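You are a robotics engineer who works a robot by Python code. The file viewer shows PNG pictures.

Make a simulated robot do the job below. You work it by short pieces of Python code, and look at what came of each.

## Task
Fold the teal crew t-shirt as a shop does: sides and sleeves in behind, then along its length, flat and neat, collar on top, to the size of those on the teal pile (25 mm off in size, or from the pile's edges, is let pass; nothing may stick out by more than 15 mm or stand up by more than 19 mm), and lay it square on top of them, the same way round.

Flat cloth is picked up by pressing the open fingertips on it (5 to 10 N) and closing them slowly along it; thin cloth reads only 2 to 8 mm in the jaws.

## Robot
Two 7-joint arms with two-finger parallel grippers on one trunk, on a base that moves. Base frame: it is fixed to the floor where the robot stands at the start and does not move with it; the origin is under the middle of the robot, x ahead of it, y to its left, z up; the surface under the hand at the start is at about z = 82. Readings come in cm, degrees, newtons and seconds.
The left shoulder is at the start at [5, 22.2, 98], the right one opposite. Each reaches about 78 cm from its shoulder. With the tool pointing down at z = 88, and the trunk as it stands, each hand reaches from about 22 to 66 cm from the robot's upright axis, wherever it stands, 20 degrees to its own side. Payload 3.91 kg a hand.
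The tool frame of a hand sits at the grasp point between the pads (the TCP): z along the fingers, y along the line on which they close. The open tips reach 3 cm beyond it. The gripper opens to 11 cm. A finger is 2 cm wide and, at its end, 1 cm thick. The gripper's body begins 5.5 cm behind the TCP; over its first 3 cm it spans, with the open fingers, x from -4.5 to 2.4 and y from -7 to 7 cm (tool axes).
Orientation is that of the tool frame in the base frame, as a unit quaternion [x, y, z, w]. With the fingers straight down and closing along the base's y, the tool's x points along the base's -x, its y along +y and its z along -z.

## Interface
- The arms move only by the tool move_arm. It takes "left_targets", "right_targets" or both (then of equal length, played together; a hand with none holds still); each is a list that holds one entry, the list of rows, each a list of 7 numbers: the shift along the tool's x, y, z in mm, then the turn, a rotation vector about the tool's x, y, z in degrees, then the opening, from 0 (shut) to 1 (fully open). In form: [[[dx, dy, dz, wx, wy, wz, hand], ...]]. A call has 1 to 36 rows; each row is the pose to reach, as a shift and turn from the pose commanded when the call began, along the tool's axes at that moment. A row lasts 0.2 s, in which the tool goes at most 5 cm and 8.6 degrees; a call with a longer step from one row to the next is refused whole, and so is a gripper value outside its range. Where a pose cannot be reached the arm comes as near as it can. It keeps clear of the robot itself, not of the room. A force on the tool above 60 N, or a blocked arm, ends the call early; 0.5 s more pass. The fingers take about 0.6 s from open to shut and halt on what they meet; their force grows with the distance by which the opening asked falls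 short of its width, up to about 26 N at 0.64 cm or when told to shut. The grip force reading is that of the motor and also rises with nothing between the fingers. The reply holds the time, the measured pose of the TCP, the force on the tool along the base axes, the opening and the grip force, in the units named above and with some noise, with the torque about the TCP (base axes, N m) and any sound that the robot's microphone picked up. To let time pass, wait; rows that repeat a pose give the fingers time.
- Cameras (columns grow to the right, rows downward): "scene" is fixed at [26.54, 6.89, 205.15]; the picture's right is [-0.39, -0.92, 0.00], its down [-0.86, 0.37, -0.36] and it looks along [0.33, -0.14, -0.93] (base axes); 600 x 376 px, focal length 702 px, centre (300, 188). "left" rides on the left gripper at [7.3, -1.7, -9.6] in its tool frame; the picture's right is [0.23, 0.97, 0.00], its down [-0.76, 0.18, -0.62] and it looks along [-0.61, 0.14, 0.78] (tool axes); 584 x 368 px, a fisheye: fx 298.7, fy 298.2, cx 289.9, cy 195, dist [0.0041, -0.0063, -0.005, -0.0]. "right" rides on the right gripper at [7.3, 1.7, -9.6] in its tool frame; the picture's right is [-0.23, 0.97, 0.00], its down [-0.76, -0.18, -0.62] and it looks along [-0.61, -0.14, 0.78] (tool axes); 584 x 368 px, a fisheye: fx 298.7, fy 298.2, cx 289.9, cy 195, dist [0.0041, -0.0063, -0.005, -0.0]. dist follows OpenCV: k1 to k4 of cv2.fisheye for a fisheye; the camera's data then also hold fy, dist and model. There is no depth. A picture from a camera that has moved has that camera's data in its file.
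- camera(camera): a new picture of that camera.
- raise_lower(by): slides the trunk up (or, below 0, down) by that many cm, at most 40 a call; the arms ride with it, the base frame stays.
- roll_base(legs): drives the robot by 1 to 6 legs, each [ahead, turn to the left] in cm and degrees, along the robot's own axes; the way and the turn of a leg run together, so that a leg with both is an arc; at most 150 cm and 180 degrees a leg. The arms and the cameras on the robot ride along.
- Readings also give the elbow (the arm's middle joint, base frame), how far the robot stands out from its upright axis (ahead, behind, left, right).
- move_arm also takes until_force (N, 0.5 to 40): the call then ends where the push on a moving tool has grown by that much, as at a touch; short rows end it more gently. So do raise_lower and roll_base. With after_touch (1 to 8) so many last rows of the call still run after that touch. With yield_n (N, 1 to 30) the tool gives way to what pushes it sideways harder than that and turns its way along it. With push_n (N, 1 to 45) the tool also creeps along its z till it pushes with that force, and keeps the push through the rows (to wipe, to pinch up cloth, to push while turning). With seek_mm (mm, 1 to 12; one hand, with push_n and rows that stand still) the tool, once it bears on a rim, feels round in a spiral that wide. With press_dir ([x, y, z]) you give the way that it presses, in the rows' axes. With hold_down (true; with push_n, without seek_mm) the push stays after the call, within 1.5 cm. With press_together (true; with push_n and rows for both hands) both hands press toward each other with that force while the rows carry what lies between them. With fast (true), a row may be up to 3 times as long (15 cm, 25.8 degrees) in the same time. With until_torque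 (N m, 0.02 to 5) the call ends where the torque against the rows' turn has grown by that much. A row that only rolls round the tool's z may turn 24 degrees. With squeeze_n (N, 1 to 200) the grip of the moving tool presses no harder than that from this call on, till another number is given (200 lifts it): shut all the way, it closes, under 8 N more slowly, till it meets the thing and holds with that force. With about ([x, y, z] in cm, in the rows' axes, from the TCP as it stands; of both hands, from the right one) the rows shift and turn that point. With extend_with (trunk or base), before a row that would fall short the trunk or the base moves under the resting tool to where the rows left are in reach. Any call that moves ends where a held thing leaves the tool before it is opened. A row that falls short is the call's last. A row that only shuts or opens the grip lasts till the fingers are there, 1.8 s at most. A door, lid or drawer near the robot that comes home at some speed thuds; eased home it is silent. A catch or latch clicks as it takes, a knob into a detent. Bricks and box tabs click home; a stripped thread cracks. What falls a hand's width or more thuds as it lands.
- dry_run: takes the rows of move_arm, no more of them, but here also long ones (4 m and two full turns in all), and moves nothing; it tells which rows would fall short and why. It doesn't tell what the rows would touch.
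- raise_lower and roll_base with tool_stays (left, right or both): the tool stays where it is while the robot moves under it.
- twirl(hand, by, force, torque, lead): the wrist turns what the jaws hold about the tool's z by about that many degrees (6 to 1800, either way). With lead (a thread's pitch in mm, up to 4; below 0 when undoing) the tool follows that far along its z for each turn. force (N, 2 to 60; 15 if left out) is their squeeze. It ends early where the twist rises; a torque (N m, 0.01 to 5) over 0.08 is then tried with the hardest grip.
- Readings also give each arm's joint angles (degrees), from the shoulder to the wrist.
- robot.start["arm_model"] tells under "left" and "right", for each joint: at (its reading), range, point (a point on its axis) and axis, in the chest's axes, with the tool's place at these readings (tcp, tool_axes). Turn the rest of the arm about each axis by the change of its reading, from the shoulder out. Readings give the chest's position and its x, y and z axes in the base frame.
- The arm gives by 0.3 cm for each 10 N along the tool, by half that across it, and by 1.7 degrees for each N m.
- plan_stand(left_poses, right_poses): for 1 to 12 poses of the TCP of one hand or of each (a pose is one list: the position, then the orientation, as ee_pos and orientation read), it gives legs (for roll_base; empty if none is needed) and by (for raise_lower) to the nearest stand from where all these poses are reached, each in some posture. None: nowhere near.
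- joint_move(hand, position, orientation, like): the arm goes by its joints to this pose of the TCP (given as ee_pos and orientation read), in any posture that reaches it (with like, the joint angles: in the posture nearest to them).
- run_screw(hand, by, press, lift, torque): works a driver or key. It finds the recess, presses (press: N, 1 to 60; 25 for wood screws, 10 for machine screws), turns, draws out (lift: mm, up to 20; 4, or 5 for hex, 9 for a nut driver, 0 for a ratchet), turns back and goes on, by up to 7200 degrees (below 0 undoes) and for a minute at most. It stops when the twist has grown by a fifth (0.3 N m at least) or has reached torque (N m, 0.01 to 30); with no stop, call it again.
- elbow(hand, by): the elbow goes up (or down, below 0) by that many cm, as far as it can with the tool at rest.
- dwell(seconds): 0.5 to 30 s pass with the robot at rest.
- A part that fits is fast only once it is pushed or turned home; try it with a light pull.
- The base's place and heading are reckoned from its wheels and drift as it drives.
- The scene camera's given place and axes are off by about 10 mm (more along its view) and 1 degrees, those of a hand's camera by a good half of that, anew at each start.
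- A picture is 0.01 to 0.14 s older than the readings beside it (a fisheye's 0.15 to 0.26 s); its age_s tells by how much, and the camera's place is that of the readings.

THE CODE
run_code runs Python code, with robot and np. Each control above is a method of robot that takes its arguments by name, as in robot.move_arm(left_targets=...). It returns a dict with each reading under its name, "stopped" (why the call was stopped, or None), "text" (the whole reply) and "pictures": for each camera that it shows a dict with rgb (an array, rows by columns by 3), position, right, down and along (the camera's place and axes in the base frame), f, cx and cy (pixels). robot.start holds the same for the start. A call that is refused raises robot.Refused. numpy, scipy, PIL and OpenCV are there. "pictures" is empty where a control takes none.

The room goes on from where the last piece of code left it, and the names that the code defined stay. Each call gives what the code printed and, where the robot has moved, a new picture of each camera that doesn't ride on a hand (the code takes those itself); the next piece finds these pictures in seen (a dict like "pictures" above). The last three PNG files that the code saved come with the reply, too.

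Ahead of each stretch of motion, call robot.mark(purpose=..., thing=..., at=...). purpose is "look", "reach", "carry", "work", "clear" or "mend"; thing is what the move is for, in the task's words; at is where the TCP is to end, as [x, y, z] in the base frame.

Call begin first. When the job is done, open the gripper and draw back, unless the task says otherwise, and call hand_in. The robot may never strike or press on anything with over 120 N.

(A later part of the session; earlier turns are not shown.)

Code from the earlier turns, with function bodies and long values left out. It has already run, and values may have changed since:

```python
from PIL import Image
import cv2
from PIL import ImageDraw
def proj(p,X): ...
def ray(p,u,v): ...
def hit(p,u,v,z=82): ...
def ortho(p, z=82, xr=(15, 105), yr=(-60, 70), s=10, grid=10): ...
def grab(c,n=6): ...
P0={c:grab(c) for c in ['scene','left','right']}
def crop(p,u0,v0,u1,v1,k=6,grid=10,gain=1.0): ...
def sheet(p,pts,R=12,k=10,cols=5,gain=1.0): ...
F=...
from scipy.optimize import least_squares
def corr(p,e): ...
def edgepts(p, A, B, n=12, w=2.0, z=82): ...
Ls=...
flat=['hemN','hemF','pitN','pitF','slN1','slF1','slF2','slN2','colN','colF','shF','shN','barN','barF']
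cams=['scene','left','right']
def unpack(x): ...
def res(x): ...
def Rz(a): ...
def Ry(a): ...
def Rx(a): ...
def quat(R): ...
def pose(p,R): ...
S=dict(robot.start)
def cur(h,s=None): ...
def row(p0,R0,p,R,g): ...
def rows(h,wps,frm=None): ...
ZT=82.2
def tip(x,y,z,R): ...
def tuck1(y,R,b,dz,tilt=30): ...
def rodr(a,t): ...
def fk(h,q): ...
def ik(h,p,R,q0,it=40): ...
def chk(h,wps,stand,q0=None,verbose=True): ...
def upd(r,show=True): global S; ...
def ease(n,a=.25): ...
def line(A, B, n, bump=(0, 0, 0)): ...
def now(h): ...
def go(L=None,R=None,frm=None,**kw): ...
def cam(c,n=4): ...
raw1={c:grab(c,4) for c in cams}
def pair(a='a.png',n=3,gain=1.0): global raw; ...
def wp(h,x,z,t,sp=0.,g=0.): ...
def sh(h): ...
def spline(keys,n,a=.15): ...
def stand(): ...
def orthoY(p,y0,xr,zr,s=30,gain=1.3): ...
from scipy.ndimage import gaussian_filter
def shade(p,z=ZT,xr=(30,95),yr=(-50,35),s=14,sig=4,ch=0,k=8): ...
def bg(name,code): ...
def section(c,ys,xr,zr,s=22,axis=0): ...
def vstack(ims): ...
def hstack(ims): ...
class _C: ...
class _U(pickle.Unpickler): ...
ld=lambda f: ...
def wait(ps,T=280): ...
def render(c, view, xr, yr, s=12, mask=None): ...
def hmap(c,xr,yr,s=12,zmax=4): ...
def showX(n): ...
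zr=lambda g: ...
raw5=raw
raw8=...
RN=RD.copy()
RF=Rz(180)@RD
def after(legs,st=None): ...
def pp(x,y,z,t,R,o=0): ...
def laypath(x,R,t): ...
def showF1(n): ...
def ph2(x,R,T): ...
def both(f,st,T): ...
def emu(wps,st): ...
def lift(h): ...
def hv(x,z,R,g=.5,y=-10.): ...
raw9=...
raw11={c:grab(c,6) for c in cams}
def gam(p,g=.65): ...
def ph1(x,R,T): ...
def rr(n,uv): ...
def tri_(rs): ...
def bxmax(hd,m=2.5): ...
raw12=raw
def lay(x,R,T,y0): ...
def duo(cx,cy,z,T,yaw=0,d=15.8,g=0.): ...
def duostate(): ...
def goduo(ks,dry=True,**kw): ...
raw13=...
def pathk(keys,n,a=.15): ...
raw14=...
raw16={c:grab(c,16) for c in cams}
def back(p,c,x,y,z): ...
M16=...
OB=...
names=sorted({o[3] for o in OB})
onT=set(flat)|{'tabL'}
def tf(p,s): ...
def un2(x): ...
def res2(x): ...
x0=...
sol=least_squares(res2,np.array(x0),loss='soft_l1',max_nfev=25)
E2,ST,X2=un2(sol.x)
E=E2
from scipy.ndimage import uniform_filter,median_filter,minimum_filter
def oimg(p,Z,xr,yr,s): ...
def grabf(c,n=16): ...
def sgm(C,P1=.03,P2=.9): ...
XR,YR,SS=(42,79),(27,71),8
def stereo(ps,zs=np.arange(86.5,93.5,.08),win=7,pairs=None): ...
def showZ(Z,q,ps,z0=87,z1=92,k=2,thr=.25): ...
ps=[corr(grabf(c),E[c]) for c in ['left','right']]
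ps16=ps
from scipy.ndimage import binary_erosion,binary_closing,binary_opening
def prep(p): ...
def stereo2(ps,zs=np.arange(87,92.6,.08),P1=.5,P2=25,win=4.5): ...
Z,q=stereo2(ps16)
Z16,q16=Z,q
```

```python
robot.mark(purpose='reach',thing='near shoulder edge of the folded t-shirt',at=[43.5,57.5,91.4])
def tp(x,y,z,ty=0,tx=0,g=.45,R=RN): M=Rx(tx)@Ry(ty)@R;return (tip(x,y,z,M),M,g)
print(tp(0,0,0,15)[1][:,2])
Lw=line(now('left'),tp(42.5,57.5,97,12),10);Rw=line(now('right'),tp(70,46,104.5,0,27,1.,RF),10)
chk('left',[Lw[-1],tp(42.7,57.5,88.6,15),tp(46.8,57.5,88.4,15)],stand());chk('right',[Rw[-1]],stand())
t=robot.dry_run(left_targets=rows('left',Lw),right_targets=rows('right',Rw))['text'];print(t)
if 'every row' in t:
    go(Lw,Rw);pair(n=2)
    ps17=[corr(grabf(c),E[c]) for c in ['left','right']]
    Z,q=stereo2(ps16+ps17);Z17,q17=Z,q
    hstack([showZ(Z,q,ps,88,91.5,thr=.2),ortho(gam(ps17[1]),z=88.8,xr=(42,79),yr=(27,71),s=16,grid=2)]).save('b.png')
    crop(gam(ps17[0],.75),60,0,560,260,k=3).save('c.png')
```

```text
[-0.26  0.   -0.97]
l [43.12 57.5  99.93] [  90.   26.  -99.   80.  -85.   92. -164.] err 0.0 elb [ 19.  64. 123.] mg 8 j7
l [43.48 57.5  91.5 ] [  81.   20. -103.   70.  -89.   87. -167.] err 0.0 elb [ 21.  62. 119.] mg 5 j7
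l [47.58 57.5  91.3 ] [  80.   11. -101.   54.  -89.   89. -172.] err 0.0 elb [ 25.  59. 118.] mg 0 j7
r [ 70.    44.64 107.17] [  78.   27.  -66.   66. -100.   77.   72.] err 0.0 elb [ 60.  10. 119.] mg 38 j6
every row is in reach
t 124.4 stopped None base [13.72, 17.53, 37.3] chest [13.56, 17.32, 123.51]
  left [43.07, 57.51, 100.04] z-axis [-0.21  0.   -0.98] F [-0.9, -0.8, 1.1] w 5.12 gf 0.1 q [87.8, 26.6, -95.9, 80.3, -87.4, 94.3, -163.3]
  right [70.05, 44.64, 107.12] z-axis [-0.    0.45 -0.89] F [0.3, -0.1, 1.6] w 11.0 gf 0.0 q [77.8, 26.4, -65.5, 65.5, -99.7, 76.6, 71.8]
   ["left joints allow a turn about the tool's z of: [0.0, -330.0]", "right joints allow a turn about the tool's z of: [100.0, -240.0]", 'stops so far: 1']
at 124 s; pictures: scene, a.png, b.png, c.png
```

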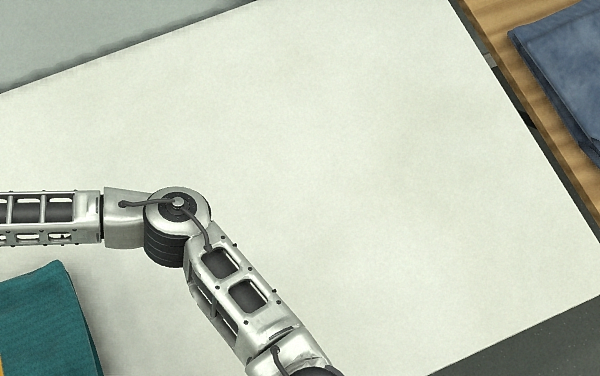

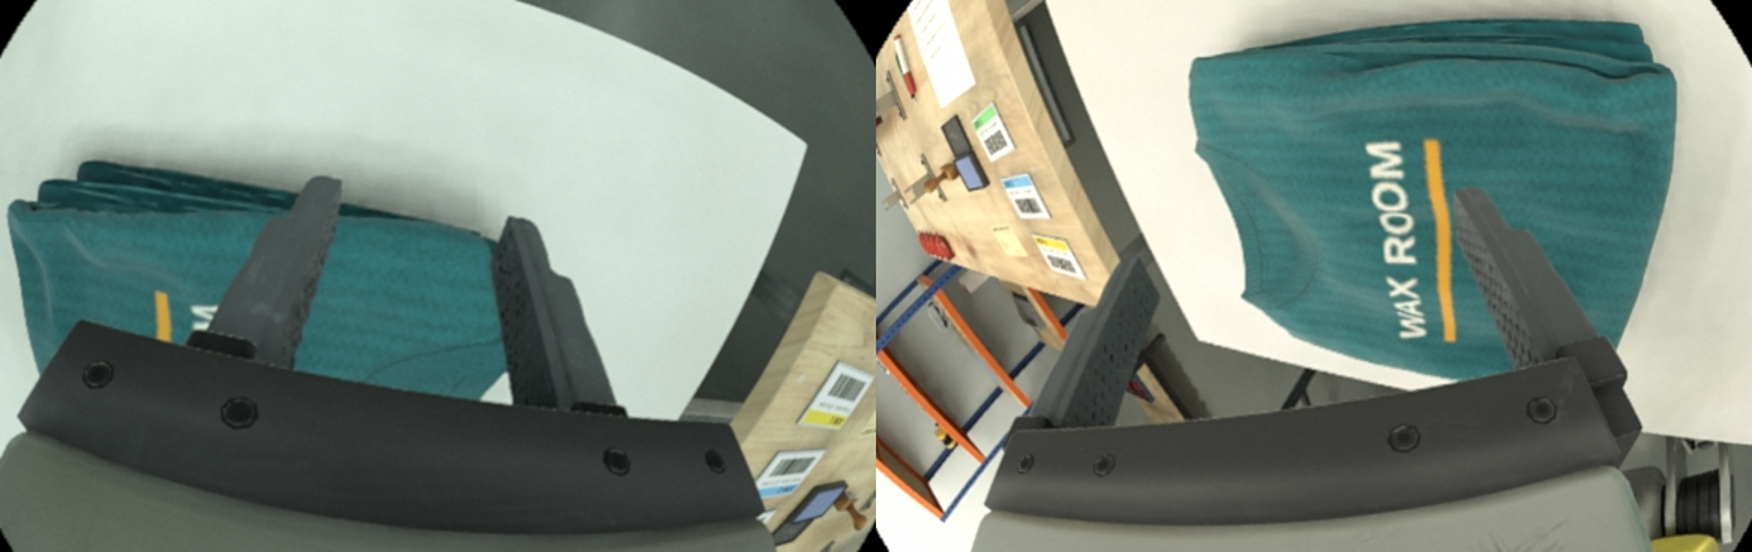

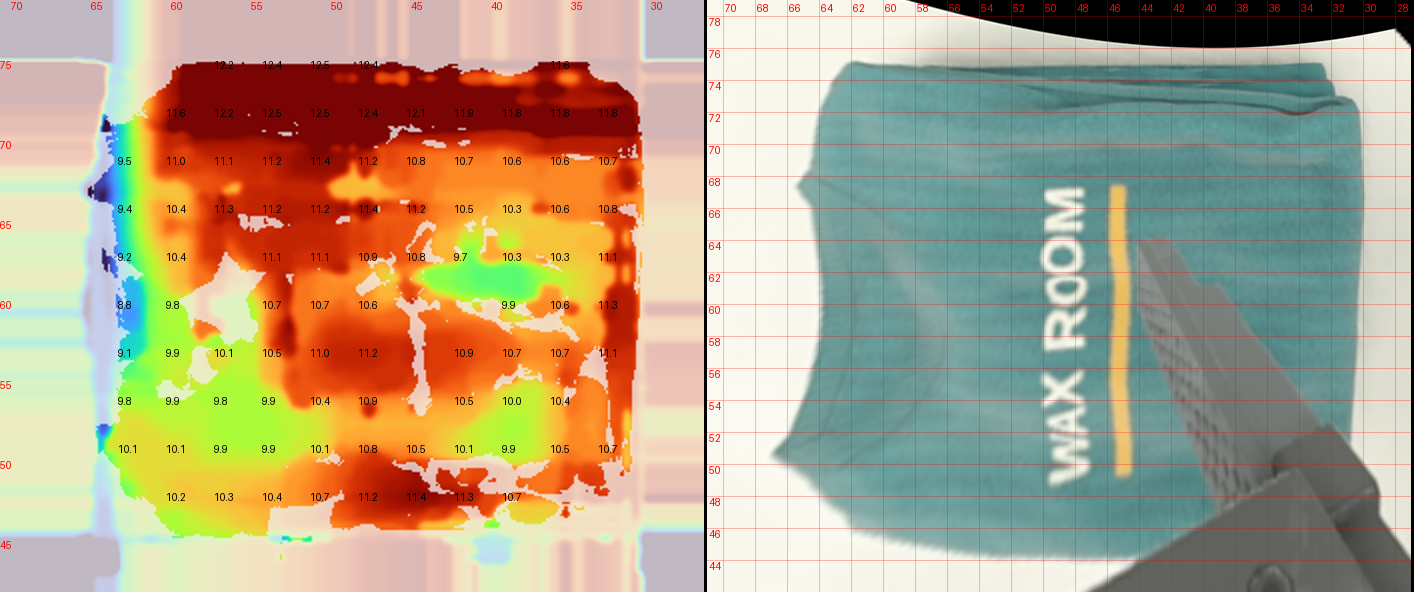

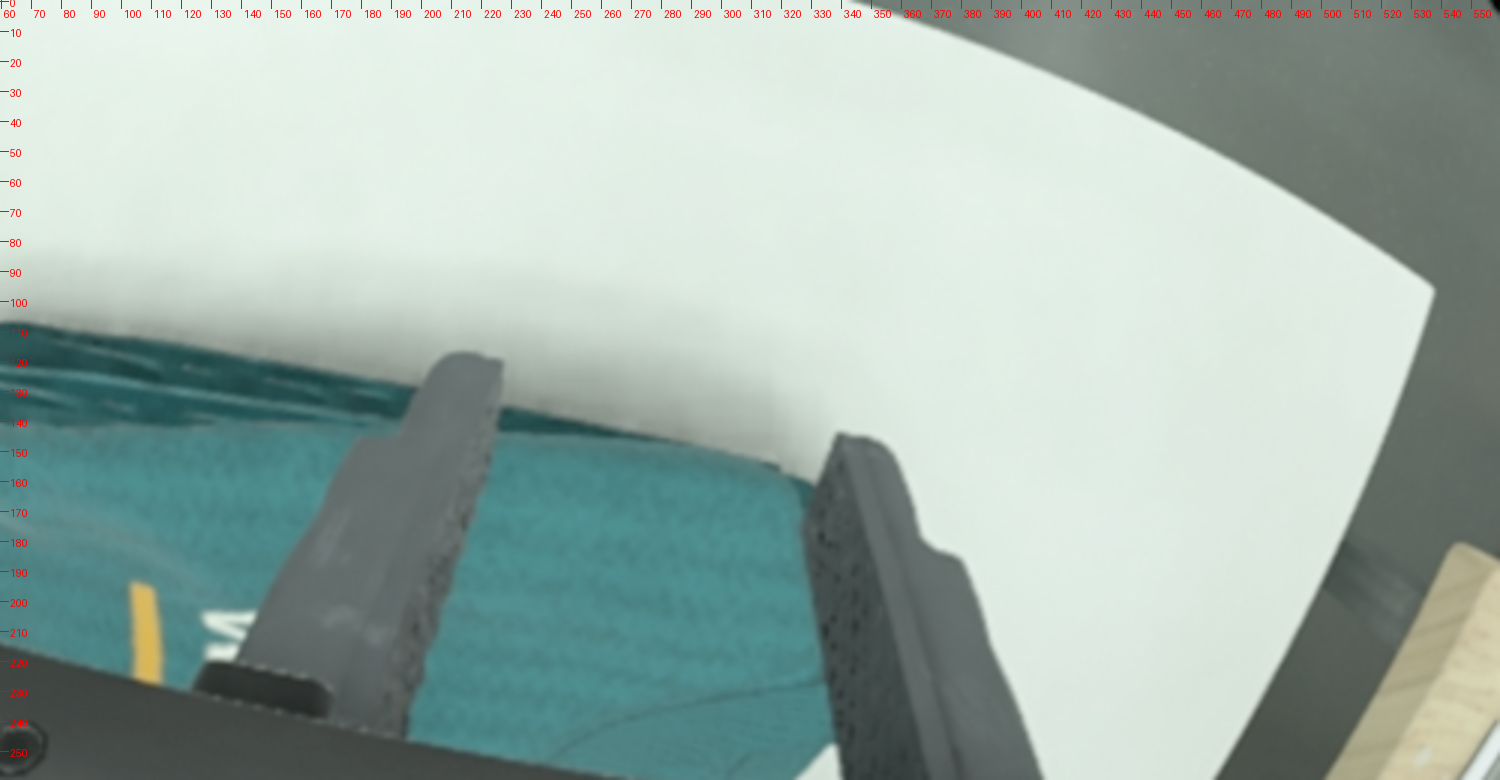

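```python
def feat(p,Z):
    a=oimg(prep(p),Z,XR,YR,SS);m=(a[...,1]>.7)*1.;g=a[...,0];G=lambda v,s:gaussian_filter(v*m,s)/np.maximum(gaussian_filter(m,s),.02)
    b=(G(g,.9)-G(g,3.))*m;n=(b-.7*G(b,(.01,7)))*m;pm=gaussian_filter(a[...,2],1)>.9
    return (n/np.sqrt(gaussian_filter(n*n,4)+2e-6)+pm*(gaussian_filter(g,1)-gaussian_filter(g,3))*10).astype(np.float32),(a[...,1]+a[...,2])>.5
def align(p,ref,Z,ok,R=12,w=6,thr=.45):
    fa,ma=feat(ref,Z);fb,mb=feat(p,Z);X=[];U=[]
    for i in range(R+w,Z.shape[0]-R-w,10):
        for j in range(R+w,Z.shape[1]-R-w,10):
            if ok[i-R:i+R,j-R:j+R].mean()<.85 or not ma[i-R:i+R,j-R:j+R].all() or not mb[i-R-2:i+R+2,j-R-2:j+R+2].all(): continue
            c=cv2.matchTemplate(fb[i-R-w:i+R+w+1,j-R-w:j+R+w+1],fa[i-R:i+R+1,j-R:j+R+1],cv2.TM_CCOEFF_NORMED);a,b=np.unravel_index(c.argmax(),c.shape)
            if c[a,b]<thr or not(0<a<2*w and 0<b<2*w): continue
            sub=lambda l,m,r:.5*(l-r)/(l-2*m+r);da=a-w+sub(*c[a-1:a+2,b]);db=b-w+sub(*c[a,b-1:b+2])
            x=np.array([XR[1]-(i+.5)/SS,YR[1]-(j+.5)/SS,Z[i,j]]);X.append(x);U.append(proj(p,x-np.array([da,db,0])/SS))
    X=np.array(X);U=np.array(U);f=lambda e:np.r_[((proj(corr(p,e),X)-U)/.5).ravel(),e[:3]/.12,e[3:]/.3]
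    s=least_squares(f,np.zeros(6),loss='soft_l1');print(len(X),'e',s.x,'med res',np.median(np.abs(s.fun[:-6]))*.5,'was',np.median(np.abs(f(np.zeros(6))[:-6]))*.5)
    return corr(p,s.x)
ok=np.zeros_like(Z16,bool);ok[int((79-69)*8):int((79-50)*8),int((71-59)*8):int((71-32)*8)]=True;ok&=gaussian_filter(q16,3)>.25
R17=align(ps17[1],ps16[1],Z16,ok);L17=align(ps17[0],ps16[0],Z16,ok,thr=.35)
Z,q=stereo2(ps16+[L17,R17]);Z17,q17=Z,q
Za,qa=stereo2([ps16[1],R17],zs=np.arange(86.5,93,.1))
hstack([showZ(Z,q,ps,88,92,thr=.2),showZ(Za,qa,ps,88,92,thr=.3)]).save('a.png')
print(np.percentile(Z[q>.3],[5,25,50,75,95,99,100]))
```

```text
68 e [-0.1   0.05  0.11  0.13 -0.12 -0.26] med res 0.08210095095506631 was 1.1489577589741344
9 e [ 0.05  0.   -0.04  0.    0.09 -0.  ] med res 0.17879395293014966 was 0.2377365621146481
[88.83 89.88 90.28 90.71 91.26 91.8  92.12]
at 124 s; pictures: a.png
```

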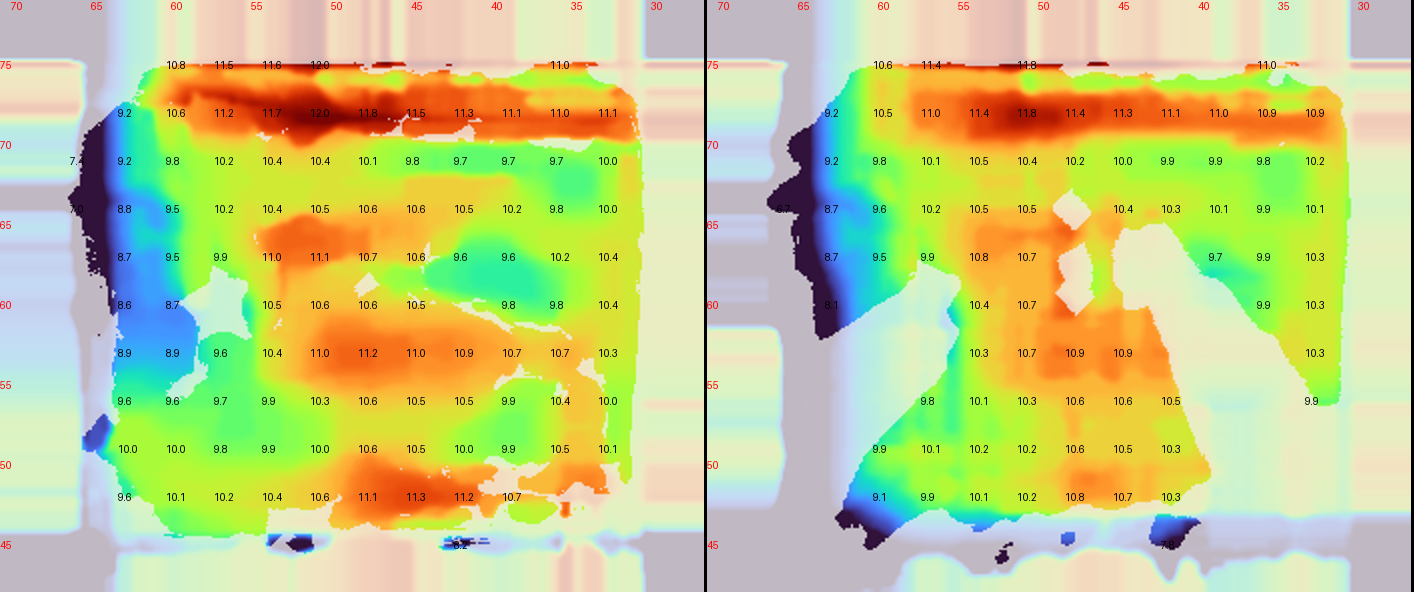

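```python
robot.mark(purpose='work',thing='near shoulder edge of the folded t-shirt, eased in',at=[46.9,57.8,91.4])
g=.42
K=[(42.5,57.5,97,12),(42.6,57.8,91.5,12),(43.3,57.8,88.9,12),(45,57.8,88.6,11),(46.5,57.8,88.45,10)]
K2=[(46.5,57.8,88.45,10),(44,57.8,88.7,10),(42.6,57.8,91,11),(42,57,96,12)]
Lw=[tp(*k,0,g) for k in pathk(K,14,.25)];Lw+=[Lw[-1]]*2
Lb=[tp(*k,0,g) for k in pathk(K2,8,.3)]
t=robot.dry_run(left_targets=rows('left',Lw+Lb))['text'];print(t)
if 'every row' in t:
    go(Lw);mid={c:corr(grabf(c,4),E[c]) for c in ['left','right']}
    go(Lb)
    ps18=[corr(grabf(c),E[c]) for c in ['left','right']]
    hstack([Image.fromarray(gam(p,.75)['rgb']).resize((876,552),Image.BICUBIC) for p in (mid['left'],ps18[0])]).save('a.png')
    hstack([ortho(gam(p),z=89.3,xr=(41,60),yr=(38,70),s=18,grid=2) for p in (ps17[0],ps18[0])]).save('b.png')
    hstack([ortho(gam(p),z=89.3,xr=(41,79),yr=(27,71),s=13,grid=2) for p in (ps17[1],mid['right'],ps18[1])]).save('c.png')
```

```text
every row is in reach
t 127.7 stopped None base [13.72, 17.53, 37.3] chest [13.55, 17.32, 123.51]
  left [47.0, 57.79, 91.45] z-axis [-0.18 -0.   -0.98] F [-3.6, -0.4, 0.7] w 4.59 gf 0.0 q [79.0, 16.9, -98.3, 62.7, -92.4, 85.3, -170.2]
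  right [70.04, 44.63, 107.13] z-axis [-0.    0.45 -0.89] F [0.4, 0.4, 1.7] w 11.0 gf 0.1 q [77.8, 26.4, -65.5, 65.5, -99.7, 76.6, 71.9]
   ["left joints allow a turn about the tool's z of: [0.0, -340.0]", 'stops so far: 1']
t 129.8 stopped None base [13.72, 17.53, 37.3] chest [13.55, 17.32, 123.51]
  left [42.59, 57.04, 98.85] z-axis [-0.2   0.01 -0.98] F [-2.2, 0.9, -3.1] w 4.59 gf 0.1 q [86.3, 27.1, -96.0, 82.2, -88.8, 93.2, -161.9]
  right [70.03, 44.64, 107.14] z-axis [-0.    0.45 -0.89] F [0.1, 0.3, 1.7] w 11.0 gf 0.0 q [77.9, 26.4, -65.5, 65.5, -99.7, 76.6, 71.9]
   ["left joints allow a turn about the tool's z of: [10.0, -330.0]", 'stops so far: 1']
at 130 s; pictures: scene, a.png, b.png, c.png
```

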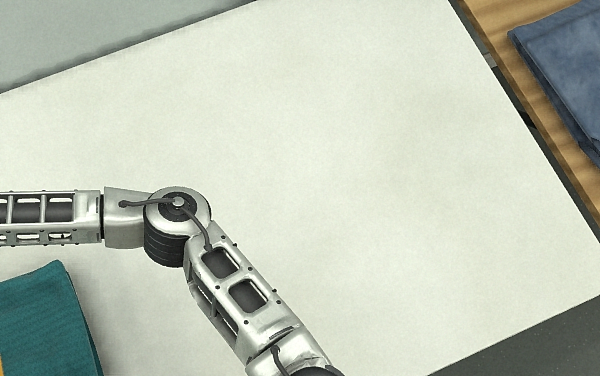

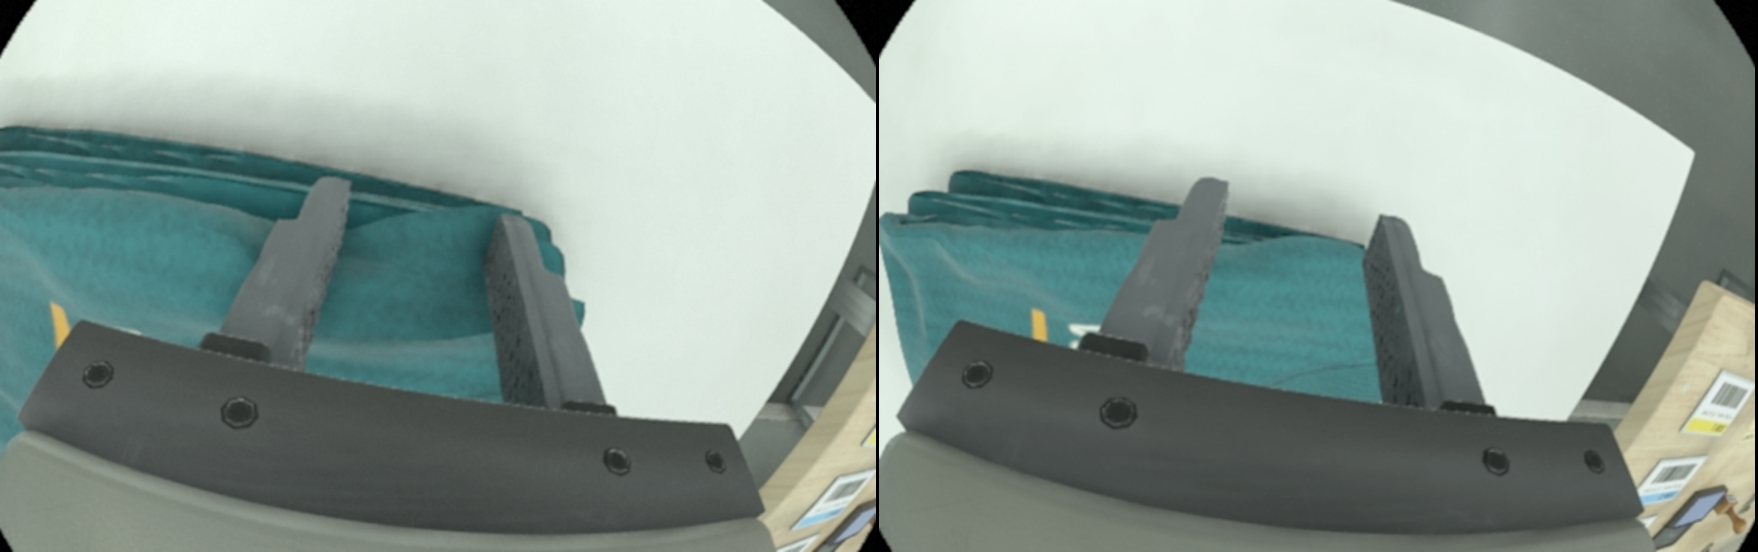

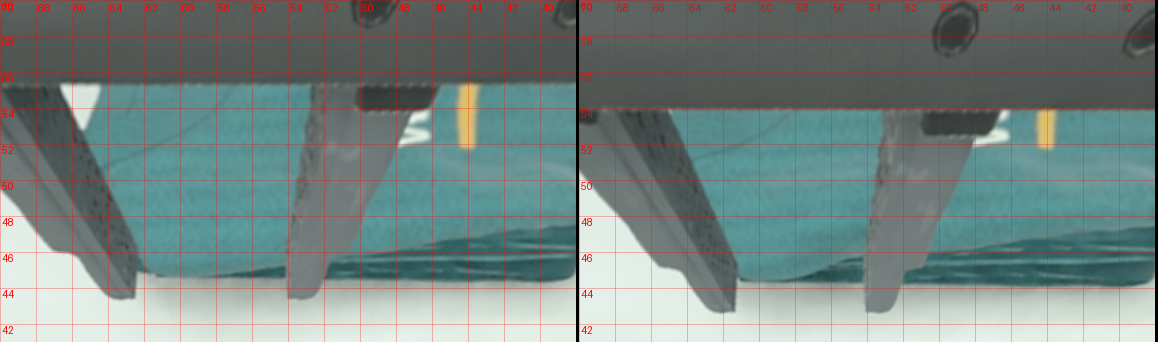

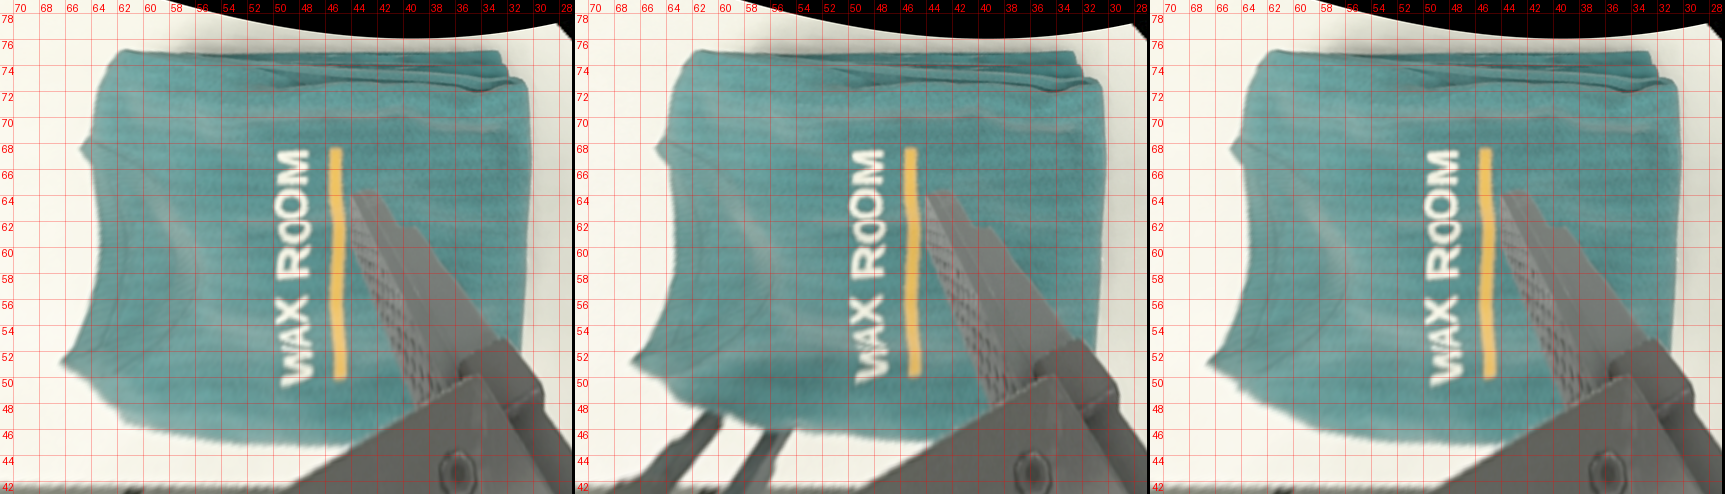

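```python
import inspect
print(S['text'])
print(cams, E.keys())
P={c:corr(grabf(c,12),E[c]) for c in ['scene','left','right']}
a=hstack([Image.fromarray(gam(P['left'])['rgb']).resize((876,552),Image.BICUBIC),Image.fromarray(gam(P['right'])['rgb']).resize((876,552),Image.BICUBIC)]);a.save('a.png')
b=hstack([ortho(gam(P[c]),89.5,(38,82),(24,74),12,5) for c in ['scene','left','right']]);b.save('b.png')
Image.fromarray(P['scene']['rgb']).resize((1200,752),Image.BICUBIC).save('c.png')
```

```text
t: 129.8
left_ee_pos: [42.59, 57.04, 98.85]
left_orientation: [-0.001, 0.995, 0.003, -0.102]
left_wrist_force: [-2.2, 0.9, -3.1]
left_torque: [0.04, -0.13, -0.17]
left_grip_width: 4.59
left_grasp_force: 0.1
left_joint angles: [86.3, 27.1, -96.0, 82.2, -88.8, 93.2, -161.9]
left_elbow: [18.8, 64.0, 121.6]
right_ee_pos: [70.03, 44.64, 107.14]
right_orientation: [0.972, 0.001, -0.001, -0.233]
right_wrist_force: [0.1, 0.3, 1.7]
right_torque: [-0.18, -0.07, 0.01]
right_grip_width: 11.0
right_grasp_force: 0.0
right_joint angles: [77.9, 26.4, -65.5, 65.5, -99.7, 76.6, 71.9]
right_elbow: [59.5, 9.7, 118.5]
left joints allow a turn about the tool's z of: [10.0, -330.0]
trunk travel left (down, up): [-47.7, 0.5]
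robot x, y, heading: [13.72, 17.53, 37.3]
stands out: [67.0, 29.0, 40.0, 41.0]
chest position: [13.55, 17.32, 123.51]
chest axes: [[0.7968, 0.6043, 0.0], [-0.6043, 0.7968, 0.0], [0.0, 0.0, 1.0]]
stops so far: 1
['scene', 'left', 'right'] dict_keys(['scene', 'left', 'right'])
at 130 s; pictures: a.png, b.png, c.png
```

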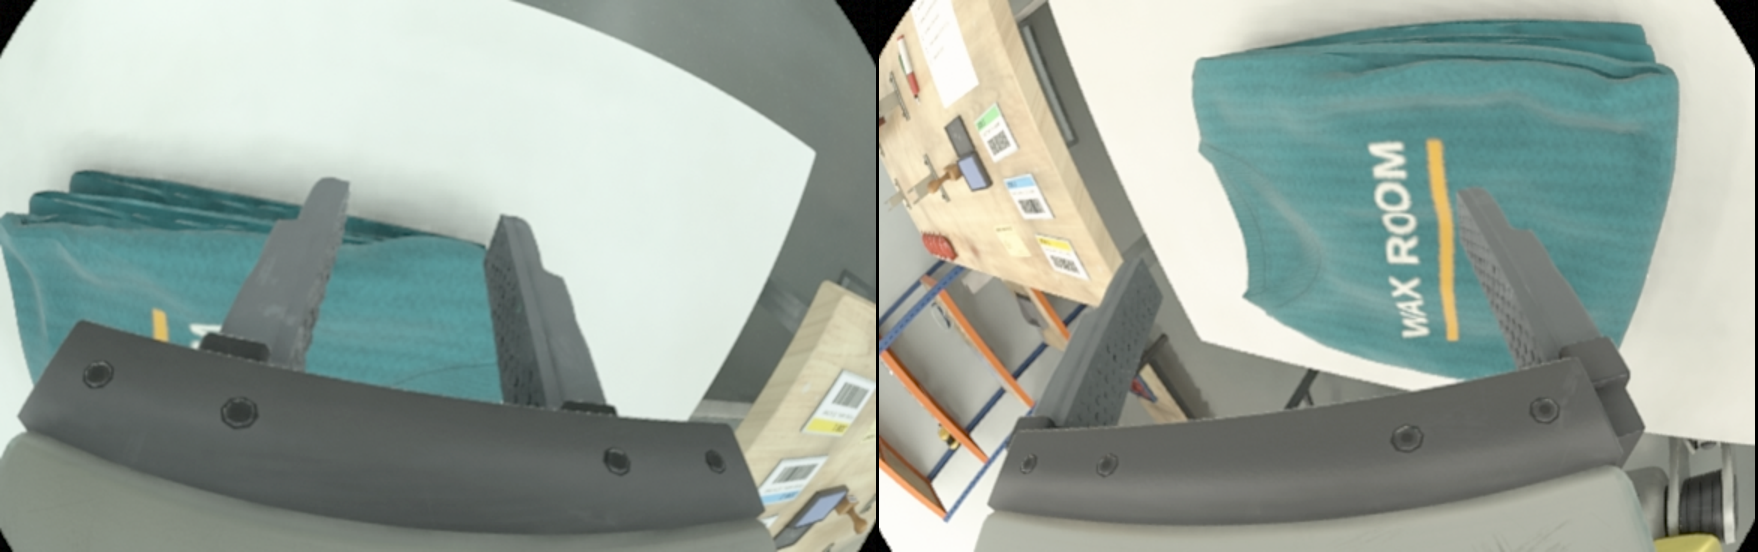

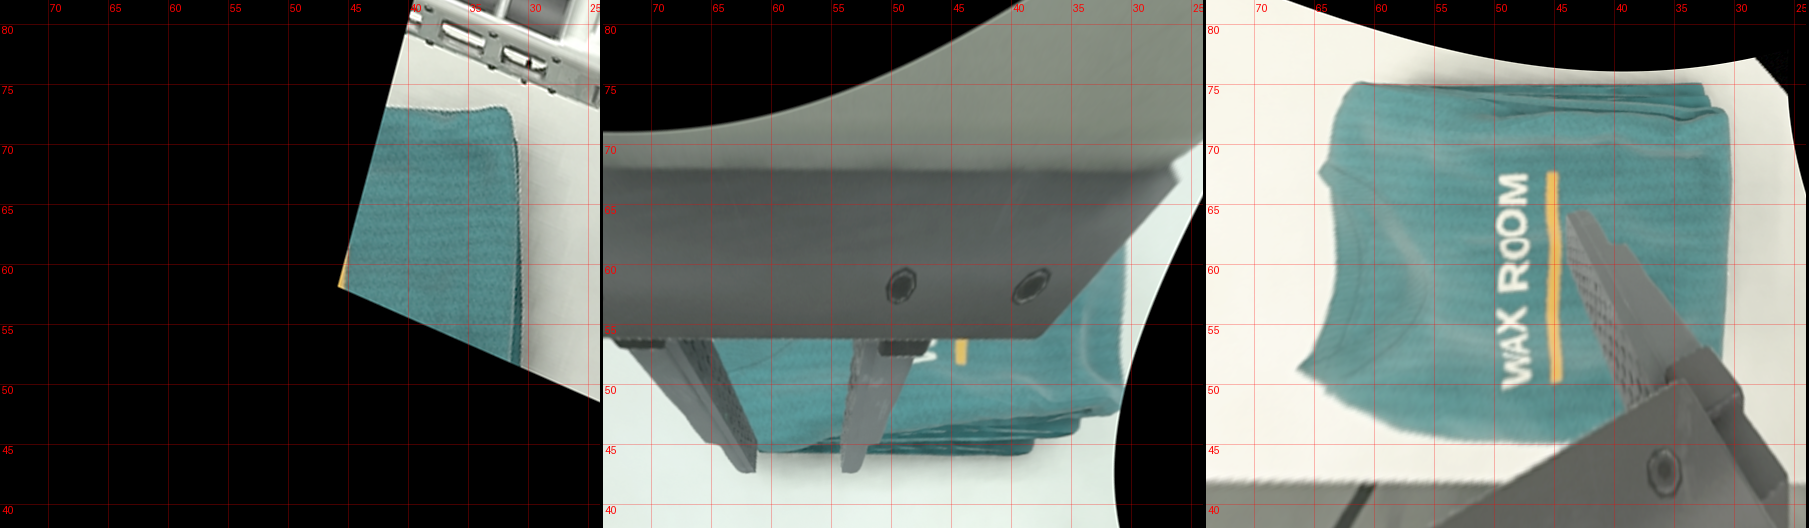

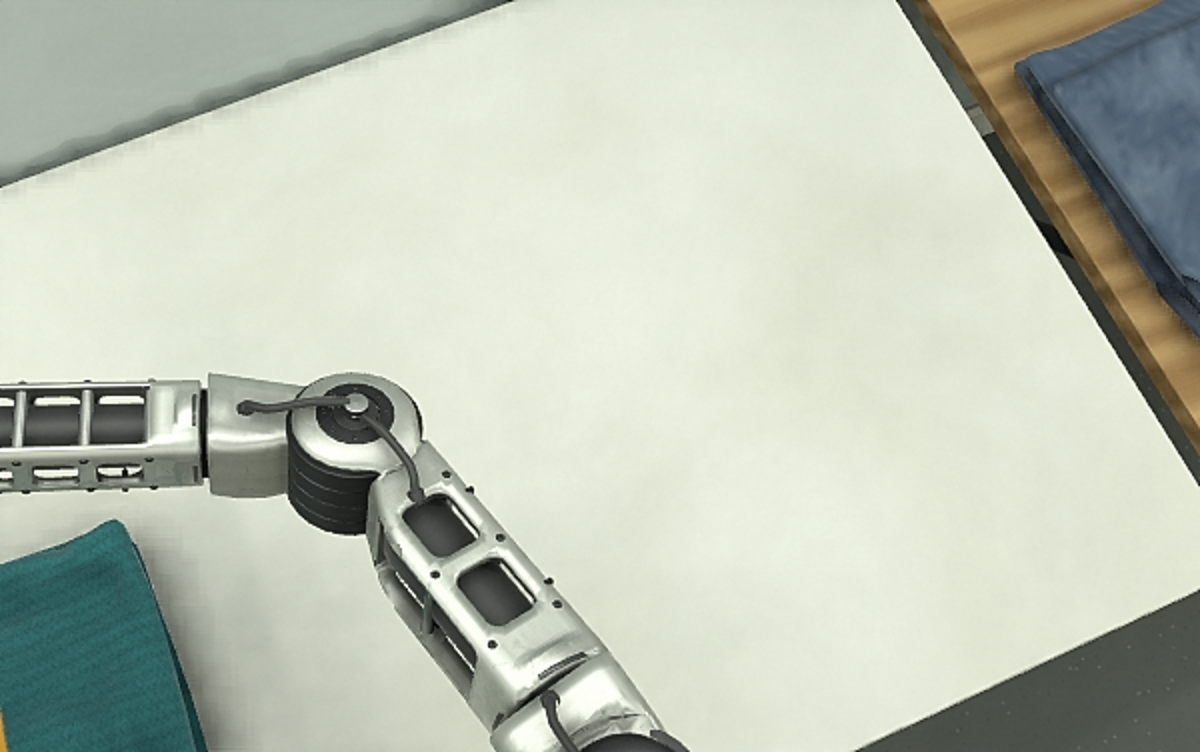

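```python
def isp(v): return isinstance(v,dict) and 'rgb' in v
out=[]
for k,v in list(globals().items()):
    if isp(v): out.append((k,'pic',np.round(v['position'],0).tolist()))
    elif isinstance(v,dict) and v and all(isp(x) for x in v.values()): out.append((k,'dict',{a:np.round(b['position'],0).tolist() for a,b in v.items()}))
    elif isinstance(v,(list,tuple)) and len(v) and all(isp(x) for x in v): out.append((k,'list',[np.round(b['position'],0).tolist() for b in v]))
for o in out: print(o)
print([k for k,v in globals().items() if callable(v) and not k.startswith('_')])
import os;print(os.getcwd(),os.listdir('.'))
```

```text
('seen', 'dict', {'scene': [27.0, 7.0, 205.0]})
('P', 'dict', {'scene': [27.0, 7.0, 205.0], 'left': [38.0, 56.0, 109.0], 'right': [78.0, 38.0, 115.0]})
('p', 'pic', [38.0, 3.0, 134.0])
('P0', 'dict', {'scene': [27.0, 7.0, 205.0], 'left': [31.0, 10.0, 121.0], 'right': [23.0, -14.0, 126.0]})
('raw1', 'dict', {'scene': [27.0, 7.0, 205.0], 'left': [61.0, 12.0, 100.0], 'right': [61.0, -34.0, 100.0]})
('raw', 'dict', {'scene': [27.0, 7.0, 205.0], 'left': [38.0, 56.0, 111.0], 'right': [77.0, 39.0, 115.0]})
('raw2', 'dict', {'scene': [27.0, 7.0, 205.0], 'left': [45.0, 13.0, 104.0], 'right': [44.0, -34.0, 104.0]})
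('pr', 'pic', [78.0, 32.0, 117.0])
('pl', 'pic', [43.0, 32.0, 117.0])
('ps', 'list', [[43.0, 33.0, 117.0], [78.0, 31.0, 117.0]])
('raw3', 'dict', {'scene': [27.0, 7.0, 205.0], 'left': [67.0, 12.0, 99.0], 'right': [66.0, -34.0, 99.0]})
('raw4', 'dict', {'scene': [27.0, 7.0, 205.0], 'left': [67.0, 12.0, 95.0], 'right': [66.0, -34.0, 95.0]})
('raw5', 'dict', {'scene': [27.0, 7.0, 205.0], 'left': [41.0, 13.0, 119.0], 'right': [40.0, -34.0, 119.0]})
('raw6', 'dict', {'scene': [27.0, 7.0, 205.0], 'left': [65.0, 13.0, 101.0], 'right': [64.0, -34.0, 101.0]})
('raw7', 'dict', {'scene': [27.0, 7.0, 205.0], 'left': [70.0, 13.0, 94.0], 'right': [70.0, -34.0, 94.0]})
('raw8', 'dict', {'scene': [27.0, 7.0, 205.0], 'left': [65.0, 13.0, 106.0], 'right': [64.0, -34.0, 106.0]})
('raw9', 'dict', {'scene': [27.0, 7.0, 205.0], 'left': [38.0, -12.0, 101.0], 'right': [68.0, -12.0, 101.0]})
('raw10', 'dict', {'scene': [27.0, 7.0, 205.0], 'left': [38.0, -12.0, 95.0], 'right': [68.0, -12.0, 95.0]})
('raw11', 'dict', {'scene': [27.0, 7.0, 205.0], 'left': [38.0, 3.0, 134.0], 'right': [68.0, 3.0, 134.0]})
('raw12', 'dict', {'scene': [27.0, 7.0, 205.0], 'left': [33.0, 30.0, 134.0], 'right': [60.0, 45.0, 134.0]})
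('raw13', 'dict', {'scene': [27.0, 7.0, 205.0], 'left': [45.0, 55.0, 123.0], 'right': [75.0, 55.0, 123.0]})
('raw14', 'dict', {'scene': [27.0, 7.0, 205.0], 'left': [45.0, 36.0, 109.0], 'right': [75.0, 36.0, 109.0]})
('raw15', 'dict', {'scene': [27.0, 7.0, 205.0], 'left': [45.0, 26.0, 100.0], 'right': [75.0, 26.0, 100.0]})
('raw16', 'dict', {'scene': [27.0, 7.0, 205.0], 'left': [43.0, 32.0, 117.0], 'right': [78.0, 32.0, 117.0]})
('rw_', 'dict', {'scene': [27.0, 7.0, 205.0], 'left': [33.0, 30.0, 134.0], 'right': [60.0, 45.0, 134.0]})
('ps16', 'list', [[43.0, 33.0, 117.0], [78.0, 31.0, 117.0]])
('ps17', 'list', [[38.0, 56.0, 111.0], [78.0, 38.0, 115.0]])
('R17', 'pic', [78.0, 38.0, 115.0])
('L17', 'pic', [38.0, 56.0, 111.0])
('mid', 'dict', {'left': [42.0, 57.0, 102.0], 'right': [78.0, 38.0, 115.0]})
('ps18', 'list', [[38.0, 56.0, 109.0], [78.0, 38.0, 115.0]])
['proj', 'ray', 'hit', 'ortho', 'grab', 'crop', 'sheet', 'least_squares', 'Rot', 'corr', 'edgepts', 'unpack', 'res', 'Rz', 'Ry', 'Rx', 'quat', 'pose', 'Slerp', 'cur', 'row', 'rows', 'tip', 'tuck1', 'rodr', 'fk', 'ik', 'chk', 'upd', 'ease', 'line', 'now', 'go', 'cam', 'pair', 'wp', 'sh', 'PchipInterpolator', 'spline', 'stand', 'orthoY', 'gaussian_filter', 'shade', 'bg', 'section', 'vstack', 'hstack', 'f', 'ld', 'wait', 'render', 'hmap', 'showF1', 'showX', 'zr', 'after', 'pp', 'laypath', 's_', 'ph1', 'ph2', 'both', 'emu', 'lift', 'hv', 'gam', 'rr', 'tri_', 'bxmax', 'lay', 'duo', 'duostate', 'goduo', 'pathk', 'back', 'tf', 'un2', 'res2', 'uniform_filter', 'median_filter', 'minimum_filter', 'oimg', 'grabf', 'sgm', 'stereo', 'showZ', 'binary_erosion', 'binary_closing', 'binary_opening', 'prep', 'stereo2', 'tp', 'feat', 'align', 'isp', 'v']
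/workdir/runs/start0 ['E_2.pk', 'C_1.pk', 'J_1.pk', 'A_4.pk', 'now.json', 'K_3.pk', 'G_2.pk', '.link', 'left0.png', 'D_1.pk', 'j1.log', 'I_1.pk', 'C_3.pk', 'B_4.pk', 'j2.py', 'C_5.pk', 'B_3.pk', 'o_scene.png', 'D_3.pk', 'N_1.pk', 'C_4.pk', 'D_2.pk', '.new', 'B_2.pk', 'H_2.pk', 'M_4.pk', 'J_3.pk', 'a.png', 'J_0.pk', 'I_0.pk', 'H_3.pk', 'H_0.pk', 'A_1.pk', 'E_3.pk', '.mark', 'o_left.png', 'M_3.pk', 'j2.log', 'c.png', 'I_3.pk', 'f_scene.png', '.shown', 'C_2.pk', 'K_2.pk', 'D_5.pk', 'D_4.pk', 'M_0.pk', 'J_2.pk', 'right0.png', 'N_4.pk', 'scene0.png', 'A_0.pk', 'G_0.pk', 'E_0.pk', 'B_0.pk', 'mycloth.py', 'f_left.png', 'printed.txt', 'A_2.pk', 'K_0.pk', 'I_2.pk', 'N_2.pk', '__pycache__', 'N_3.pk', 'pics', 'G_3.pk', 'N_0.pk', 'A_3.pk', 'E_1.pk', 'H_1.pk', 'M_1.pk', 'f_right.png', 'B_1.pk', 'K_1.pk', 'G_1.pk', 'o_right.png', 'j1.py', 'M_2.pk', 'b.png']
at 130 s; pictures: none, as the robot has not moved
```

```python
ims=[ortho(gam(corr(R_['scene'],E['scene'])),83,(25,95),(-60,45),8,10) for R_ in [P0,raw5,raw8,raw9]]
vstack([hstack(ims[:2]),hstack(ims[2:])]).save('a.png')
vstack([hstack([Image.fromarray(gam(R_[c])['rgb']) for c in ['left','right','scene']]) for R_ in [raw9,raw11,raw12]]).save('b.png')
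vstack([hstack([Image.fromarray(gam(R_[c])['rgb']) for c in ['left','right','scene']]) for R_ in [raw13,raw14,raw16]]).save('c.png')
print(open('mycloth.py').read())
```

```text
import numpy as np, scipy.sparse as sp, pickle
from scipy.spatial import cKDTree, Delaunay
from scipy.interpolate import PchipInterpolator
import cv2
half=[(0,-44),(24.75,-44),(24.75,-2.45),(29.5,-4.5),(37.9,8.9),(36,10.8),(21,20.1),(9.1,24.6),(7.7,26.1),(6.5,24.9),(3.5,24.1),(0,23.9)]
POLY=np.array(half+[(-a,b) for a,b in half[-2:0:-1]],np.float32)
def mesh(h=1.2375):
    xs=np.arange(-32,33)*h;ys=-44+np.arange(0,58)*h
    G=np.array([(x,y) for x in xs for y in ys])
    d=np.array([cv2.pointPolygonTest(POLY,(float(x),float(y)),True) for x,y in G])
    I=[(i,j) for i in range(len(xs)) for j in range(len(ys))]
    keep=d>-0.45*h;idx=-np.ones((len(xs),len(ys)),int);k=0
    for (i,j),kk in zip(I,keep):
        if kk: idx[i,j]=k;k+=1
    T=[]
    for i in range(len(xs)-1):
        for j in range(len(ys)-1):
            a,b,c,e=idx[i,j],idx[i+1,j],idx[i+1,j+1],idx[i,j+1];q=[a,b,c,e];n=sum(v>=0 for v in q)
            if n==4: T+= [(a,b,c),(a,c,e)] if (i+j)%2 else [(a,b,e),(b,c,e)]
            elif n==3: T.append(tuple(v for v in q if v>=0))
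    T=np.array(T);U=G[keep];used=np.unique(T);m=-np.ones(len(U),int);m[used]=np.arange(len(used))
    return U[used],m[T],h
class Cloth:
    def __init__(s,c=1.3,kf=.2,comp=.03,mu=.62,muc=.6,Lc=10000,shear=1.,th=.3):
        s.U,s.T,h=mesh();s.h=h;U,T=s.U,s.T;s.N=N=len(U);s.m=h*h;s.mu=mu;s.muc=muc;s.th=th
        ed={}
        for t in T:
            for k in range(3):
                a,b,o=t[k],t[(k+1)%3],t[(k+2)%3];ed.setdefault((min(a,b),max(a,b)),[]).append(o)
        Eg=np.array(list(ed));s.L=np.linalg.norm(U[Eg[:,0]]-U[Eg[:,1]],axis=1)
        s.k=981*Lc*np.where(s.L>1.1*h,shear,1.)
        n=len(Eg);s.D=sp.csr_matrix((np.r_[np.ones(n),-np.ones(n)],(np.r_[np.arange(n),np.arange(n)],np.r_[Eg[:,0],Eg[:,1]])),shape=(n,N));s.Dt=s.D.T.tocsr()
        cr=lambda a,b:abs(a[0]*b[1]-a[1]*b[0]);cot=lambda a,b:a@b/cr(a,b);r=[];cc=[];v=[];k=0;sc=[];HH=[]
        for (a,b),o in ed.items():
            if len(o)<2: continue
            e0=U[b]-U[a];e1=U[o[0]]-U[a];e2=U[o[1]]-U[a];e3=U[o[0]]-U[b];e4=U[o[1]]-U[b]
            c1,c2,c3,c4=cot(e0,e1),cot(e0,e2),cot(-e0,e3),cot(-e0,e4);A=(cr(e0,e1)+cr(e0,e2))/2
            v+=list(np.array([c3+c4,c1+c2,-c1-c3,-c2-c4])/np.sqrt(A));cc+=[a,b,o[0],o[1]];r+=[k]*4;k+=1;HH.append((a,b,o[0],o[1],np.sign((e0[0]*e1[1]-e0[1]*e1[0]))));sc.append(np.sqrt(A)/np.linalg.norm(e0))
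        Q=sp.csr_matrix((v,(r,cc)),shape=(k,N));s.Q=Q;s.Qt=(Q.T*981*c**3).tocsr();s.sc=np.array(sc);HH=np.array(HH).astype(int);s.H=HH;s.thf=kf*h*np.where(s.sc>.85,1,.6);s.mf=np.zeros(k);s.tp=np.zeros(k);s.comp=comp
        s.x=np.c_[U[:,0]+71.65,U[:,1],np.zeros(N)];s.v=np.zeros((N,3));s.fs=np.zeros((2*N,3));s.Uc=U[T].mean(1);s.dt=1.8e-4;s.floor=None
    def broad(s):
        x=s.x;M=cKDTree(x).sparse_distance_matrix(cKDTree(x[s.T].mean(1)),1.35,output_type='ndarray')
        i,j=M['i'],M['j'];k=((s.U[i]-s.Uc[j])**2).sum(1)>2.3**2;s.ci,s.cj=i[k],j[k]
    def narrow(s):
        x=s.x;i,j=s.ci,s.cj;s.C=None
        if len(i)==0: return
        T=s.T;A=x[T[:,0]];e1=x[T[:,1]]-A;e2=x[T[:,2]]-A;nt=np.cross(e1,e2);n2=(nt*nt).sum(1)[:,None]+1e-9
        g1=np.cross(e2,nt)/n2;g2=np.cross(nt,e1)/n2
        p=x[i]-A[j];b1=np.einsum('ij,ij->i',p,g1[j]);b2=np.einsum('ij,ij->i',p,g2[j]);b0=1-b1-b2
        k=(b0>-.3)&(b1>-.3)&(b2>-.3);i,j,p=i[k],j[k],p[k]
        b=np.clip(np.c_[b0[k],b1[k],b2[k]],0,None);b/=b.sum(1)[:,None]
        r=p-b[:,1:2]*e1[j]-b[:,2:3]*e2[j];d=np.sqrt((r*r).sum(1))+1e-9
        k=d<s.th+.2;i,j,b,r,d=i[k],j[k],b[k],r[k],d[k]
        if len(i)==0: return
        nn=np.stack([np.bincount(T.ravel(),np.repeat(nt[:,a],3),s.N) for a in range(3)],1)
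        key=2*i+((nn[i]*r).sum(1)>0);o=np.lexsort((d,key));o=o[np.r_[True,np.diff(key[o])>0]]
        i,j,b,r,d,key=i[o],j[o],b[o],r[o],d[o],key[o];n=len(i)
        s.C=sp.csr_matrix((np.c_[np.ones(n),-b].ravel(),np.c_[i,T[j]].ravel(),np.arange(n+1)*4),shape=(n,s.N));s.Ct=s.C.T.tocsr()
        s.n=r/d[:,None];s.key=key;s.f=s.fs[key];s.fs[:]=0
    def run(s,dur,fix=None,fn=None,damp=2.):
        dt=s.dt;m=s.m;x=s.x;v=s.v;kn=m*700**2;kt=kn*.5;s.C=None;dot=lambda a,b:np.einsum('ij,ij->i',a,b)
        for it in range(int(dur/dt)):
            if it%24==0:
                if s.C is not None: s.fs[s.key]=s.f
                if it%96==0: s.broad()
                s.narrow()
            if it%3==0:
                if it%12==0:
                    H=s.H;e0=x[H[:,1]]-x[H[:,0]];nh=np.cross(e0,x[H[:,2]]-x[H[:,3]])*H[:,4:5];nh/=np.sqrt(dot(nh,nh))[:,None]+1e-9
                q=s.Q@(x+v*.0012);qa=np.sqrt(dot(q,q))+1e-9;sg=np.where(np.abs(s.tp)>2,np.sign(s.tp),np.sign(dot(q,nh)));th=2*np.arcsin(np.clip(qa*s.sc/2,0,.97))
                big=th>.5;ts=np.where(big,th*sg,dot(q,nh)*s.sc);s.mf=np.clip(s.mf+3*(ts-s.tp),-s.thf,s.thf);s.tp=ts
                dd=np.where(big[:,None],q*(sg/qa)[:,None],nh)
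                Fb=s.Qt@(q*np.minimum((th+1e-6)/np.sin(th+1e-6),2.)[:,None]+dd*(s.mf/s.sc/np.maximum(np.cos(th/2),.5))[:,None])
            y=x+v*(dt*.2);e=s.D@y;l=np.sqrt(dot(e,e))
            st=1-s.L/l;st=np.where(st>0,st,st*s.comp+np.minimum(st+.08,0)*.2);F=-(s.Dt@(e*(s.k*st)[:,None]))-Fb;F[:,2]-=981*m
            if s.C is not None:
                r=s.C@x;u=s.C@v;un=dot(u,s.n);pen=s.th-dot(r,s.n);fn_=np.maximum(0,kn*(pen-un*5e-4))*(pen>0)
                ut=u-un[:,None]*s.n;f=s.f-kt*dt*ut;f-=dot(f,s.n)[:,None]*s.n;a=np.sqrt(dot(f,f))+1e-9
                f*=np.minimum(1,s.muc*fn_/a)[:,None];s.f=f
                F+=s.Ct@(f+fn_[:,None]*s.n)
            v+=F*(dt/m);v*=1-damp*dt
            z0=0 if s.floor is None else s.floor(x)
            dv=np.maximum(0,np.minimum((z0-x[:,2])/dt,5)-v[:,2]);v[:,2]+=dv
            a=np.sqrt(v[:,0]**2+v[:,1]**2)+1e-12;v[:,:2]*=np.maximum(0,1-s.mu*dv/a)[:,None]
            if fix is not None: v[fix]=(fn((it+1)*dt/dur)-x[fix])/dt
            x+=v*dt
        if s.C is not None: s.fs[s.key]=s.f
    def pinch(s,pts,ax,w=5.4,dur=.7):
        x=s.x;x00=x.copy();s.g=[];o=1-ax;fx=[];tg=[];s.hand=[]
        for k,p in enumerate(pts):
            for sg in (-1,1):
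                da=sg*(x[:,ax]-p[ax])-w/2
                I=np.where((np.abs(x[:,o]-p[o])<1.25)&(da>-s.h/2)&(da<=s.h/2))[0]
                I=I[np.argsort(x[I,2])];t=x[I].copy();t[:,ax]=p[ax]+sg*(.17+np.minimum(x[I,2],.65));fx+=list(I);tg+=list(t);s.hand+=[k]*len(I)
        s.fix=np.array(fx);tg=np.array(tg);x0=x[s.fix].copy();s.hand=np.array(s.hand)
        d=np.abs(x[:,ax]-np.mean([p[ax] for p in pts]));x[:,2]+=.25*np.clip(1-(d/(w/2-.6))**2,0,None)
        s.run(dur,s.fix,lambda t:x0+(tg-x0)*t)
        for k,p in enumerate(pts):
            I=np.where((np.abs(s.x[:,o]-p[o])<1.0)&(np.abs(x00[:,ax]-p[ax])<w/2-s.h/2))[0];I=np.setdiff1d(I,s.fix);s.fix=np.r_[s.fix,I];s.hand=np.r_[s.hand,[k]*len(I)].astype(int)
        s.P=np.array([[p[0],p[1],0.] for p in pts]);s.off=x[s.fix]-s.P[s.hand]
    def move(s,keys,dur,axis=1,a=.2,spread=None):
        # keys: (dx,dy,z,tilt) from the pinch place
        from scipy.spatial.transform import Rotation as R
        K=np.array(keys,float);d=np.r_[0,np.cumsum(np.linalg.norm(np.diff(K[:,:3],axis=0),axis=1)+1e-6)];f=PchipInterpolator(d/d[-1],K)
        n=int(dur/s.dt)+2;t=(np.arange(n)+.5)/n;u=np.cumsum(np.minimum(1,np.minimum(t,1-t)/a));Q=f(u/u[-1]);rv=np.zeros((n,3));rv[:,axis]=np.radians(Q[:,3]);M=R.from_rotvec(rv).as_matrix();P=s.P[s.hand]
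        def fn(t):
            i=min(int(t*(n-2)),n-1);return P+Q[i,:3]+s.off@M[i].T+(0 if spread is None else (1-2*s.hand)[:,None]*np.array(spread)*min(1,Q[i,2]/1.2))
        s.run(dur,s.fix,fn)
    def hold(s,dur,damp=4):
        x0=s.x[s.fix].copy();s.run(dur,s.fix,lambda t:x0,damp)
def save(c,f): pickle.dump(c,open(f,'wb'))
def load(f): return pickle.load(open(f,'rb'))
at 130 s; pictures: a.png, b.png, c.png
```

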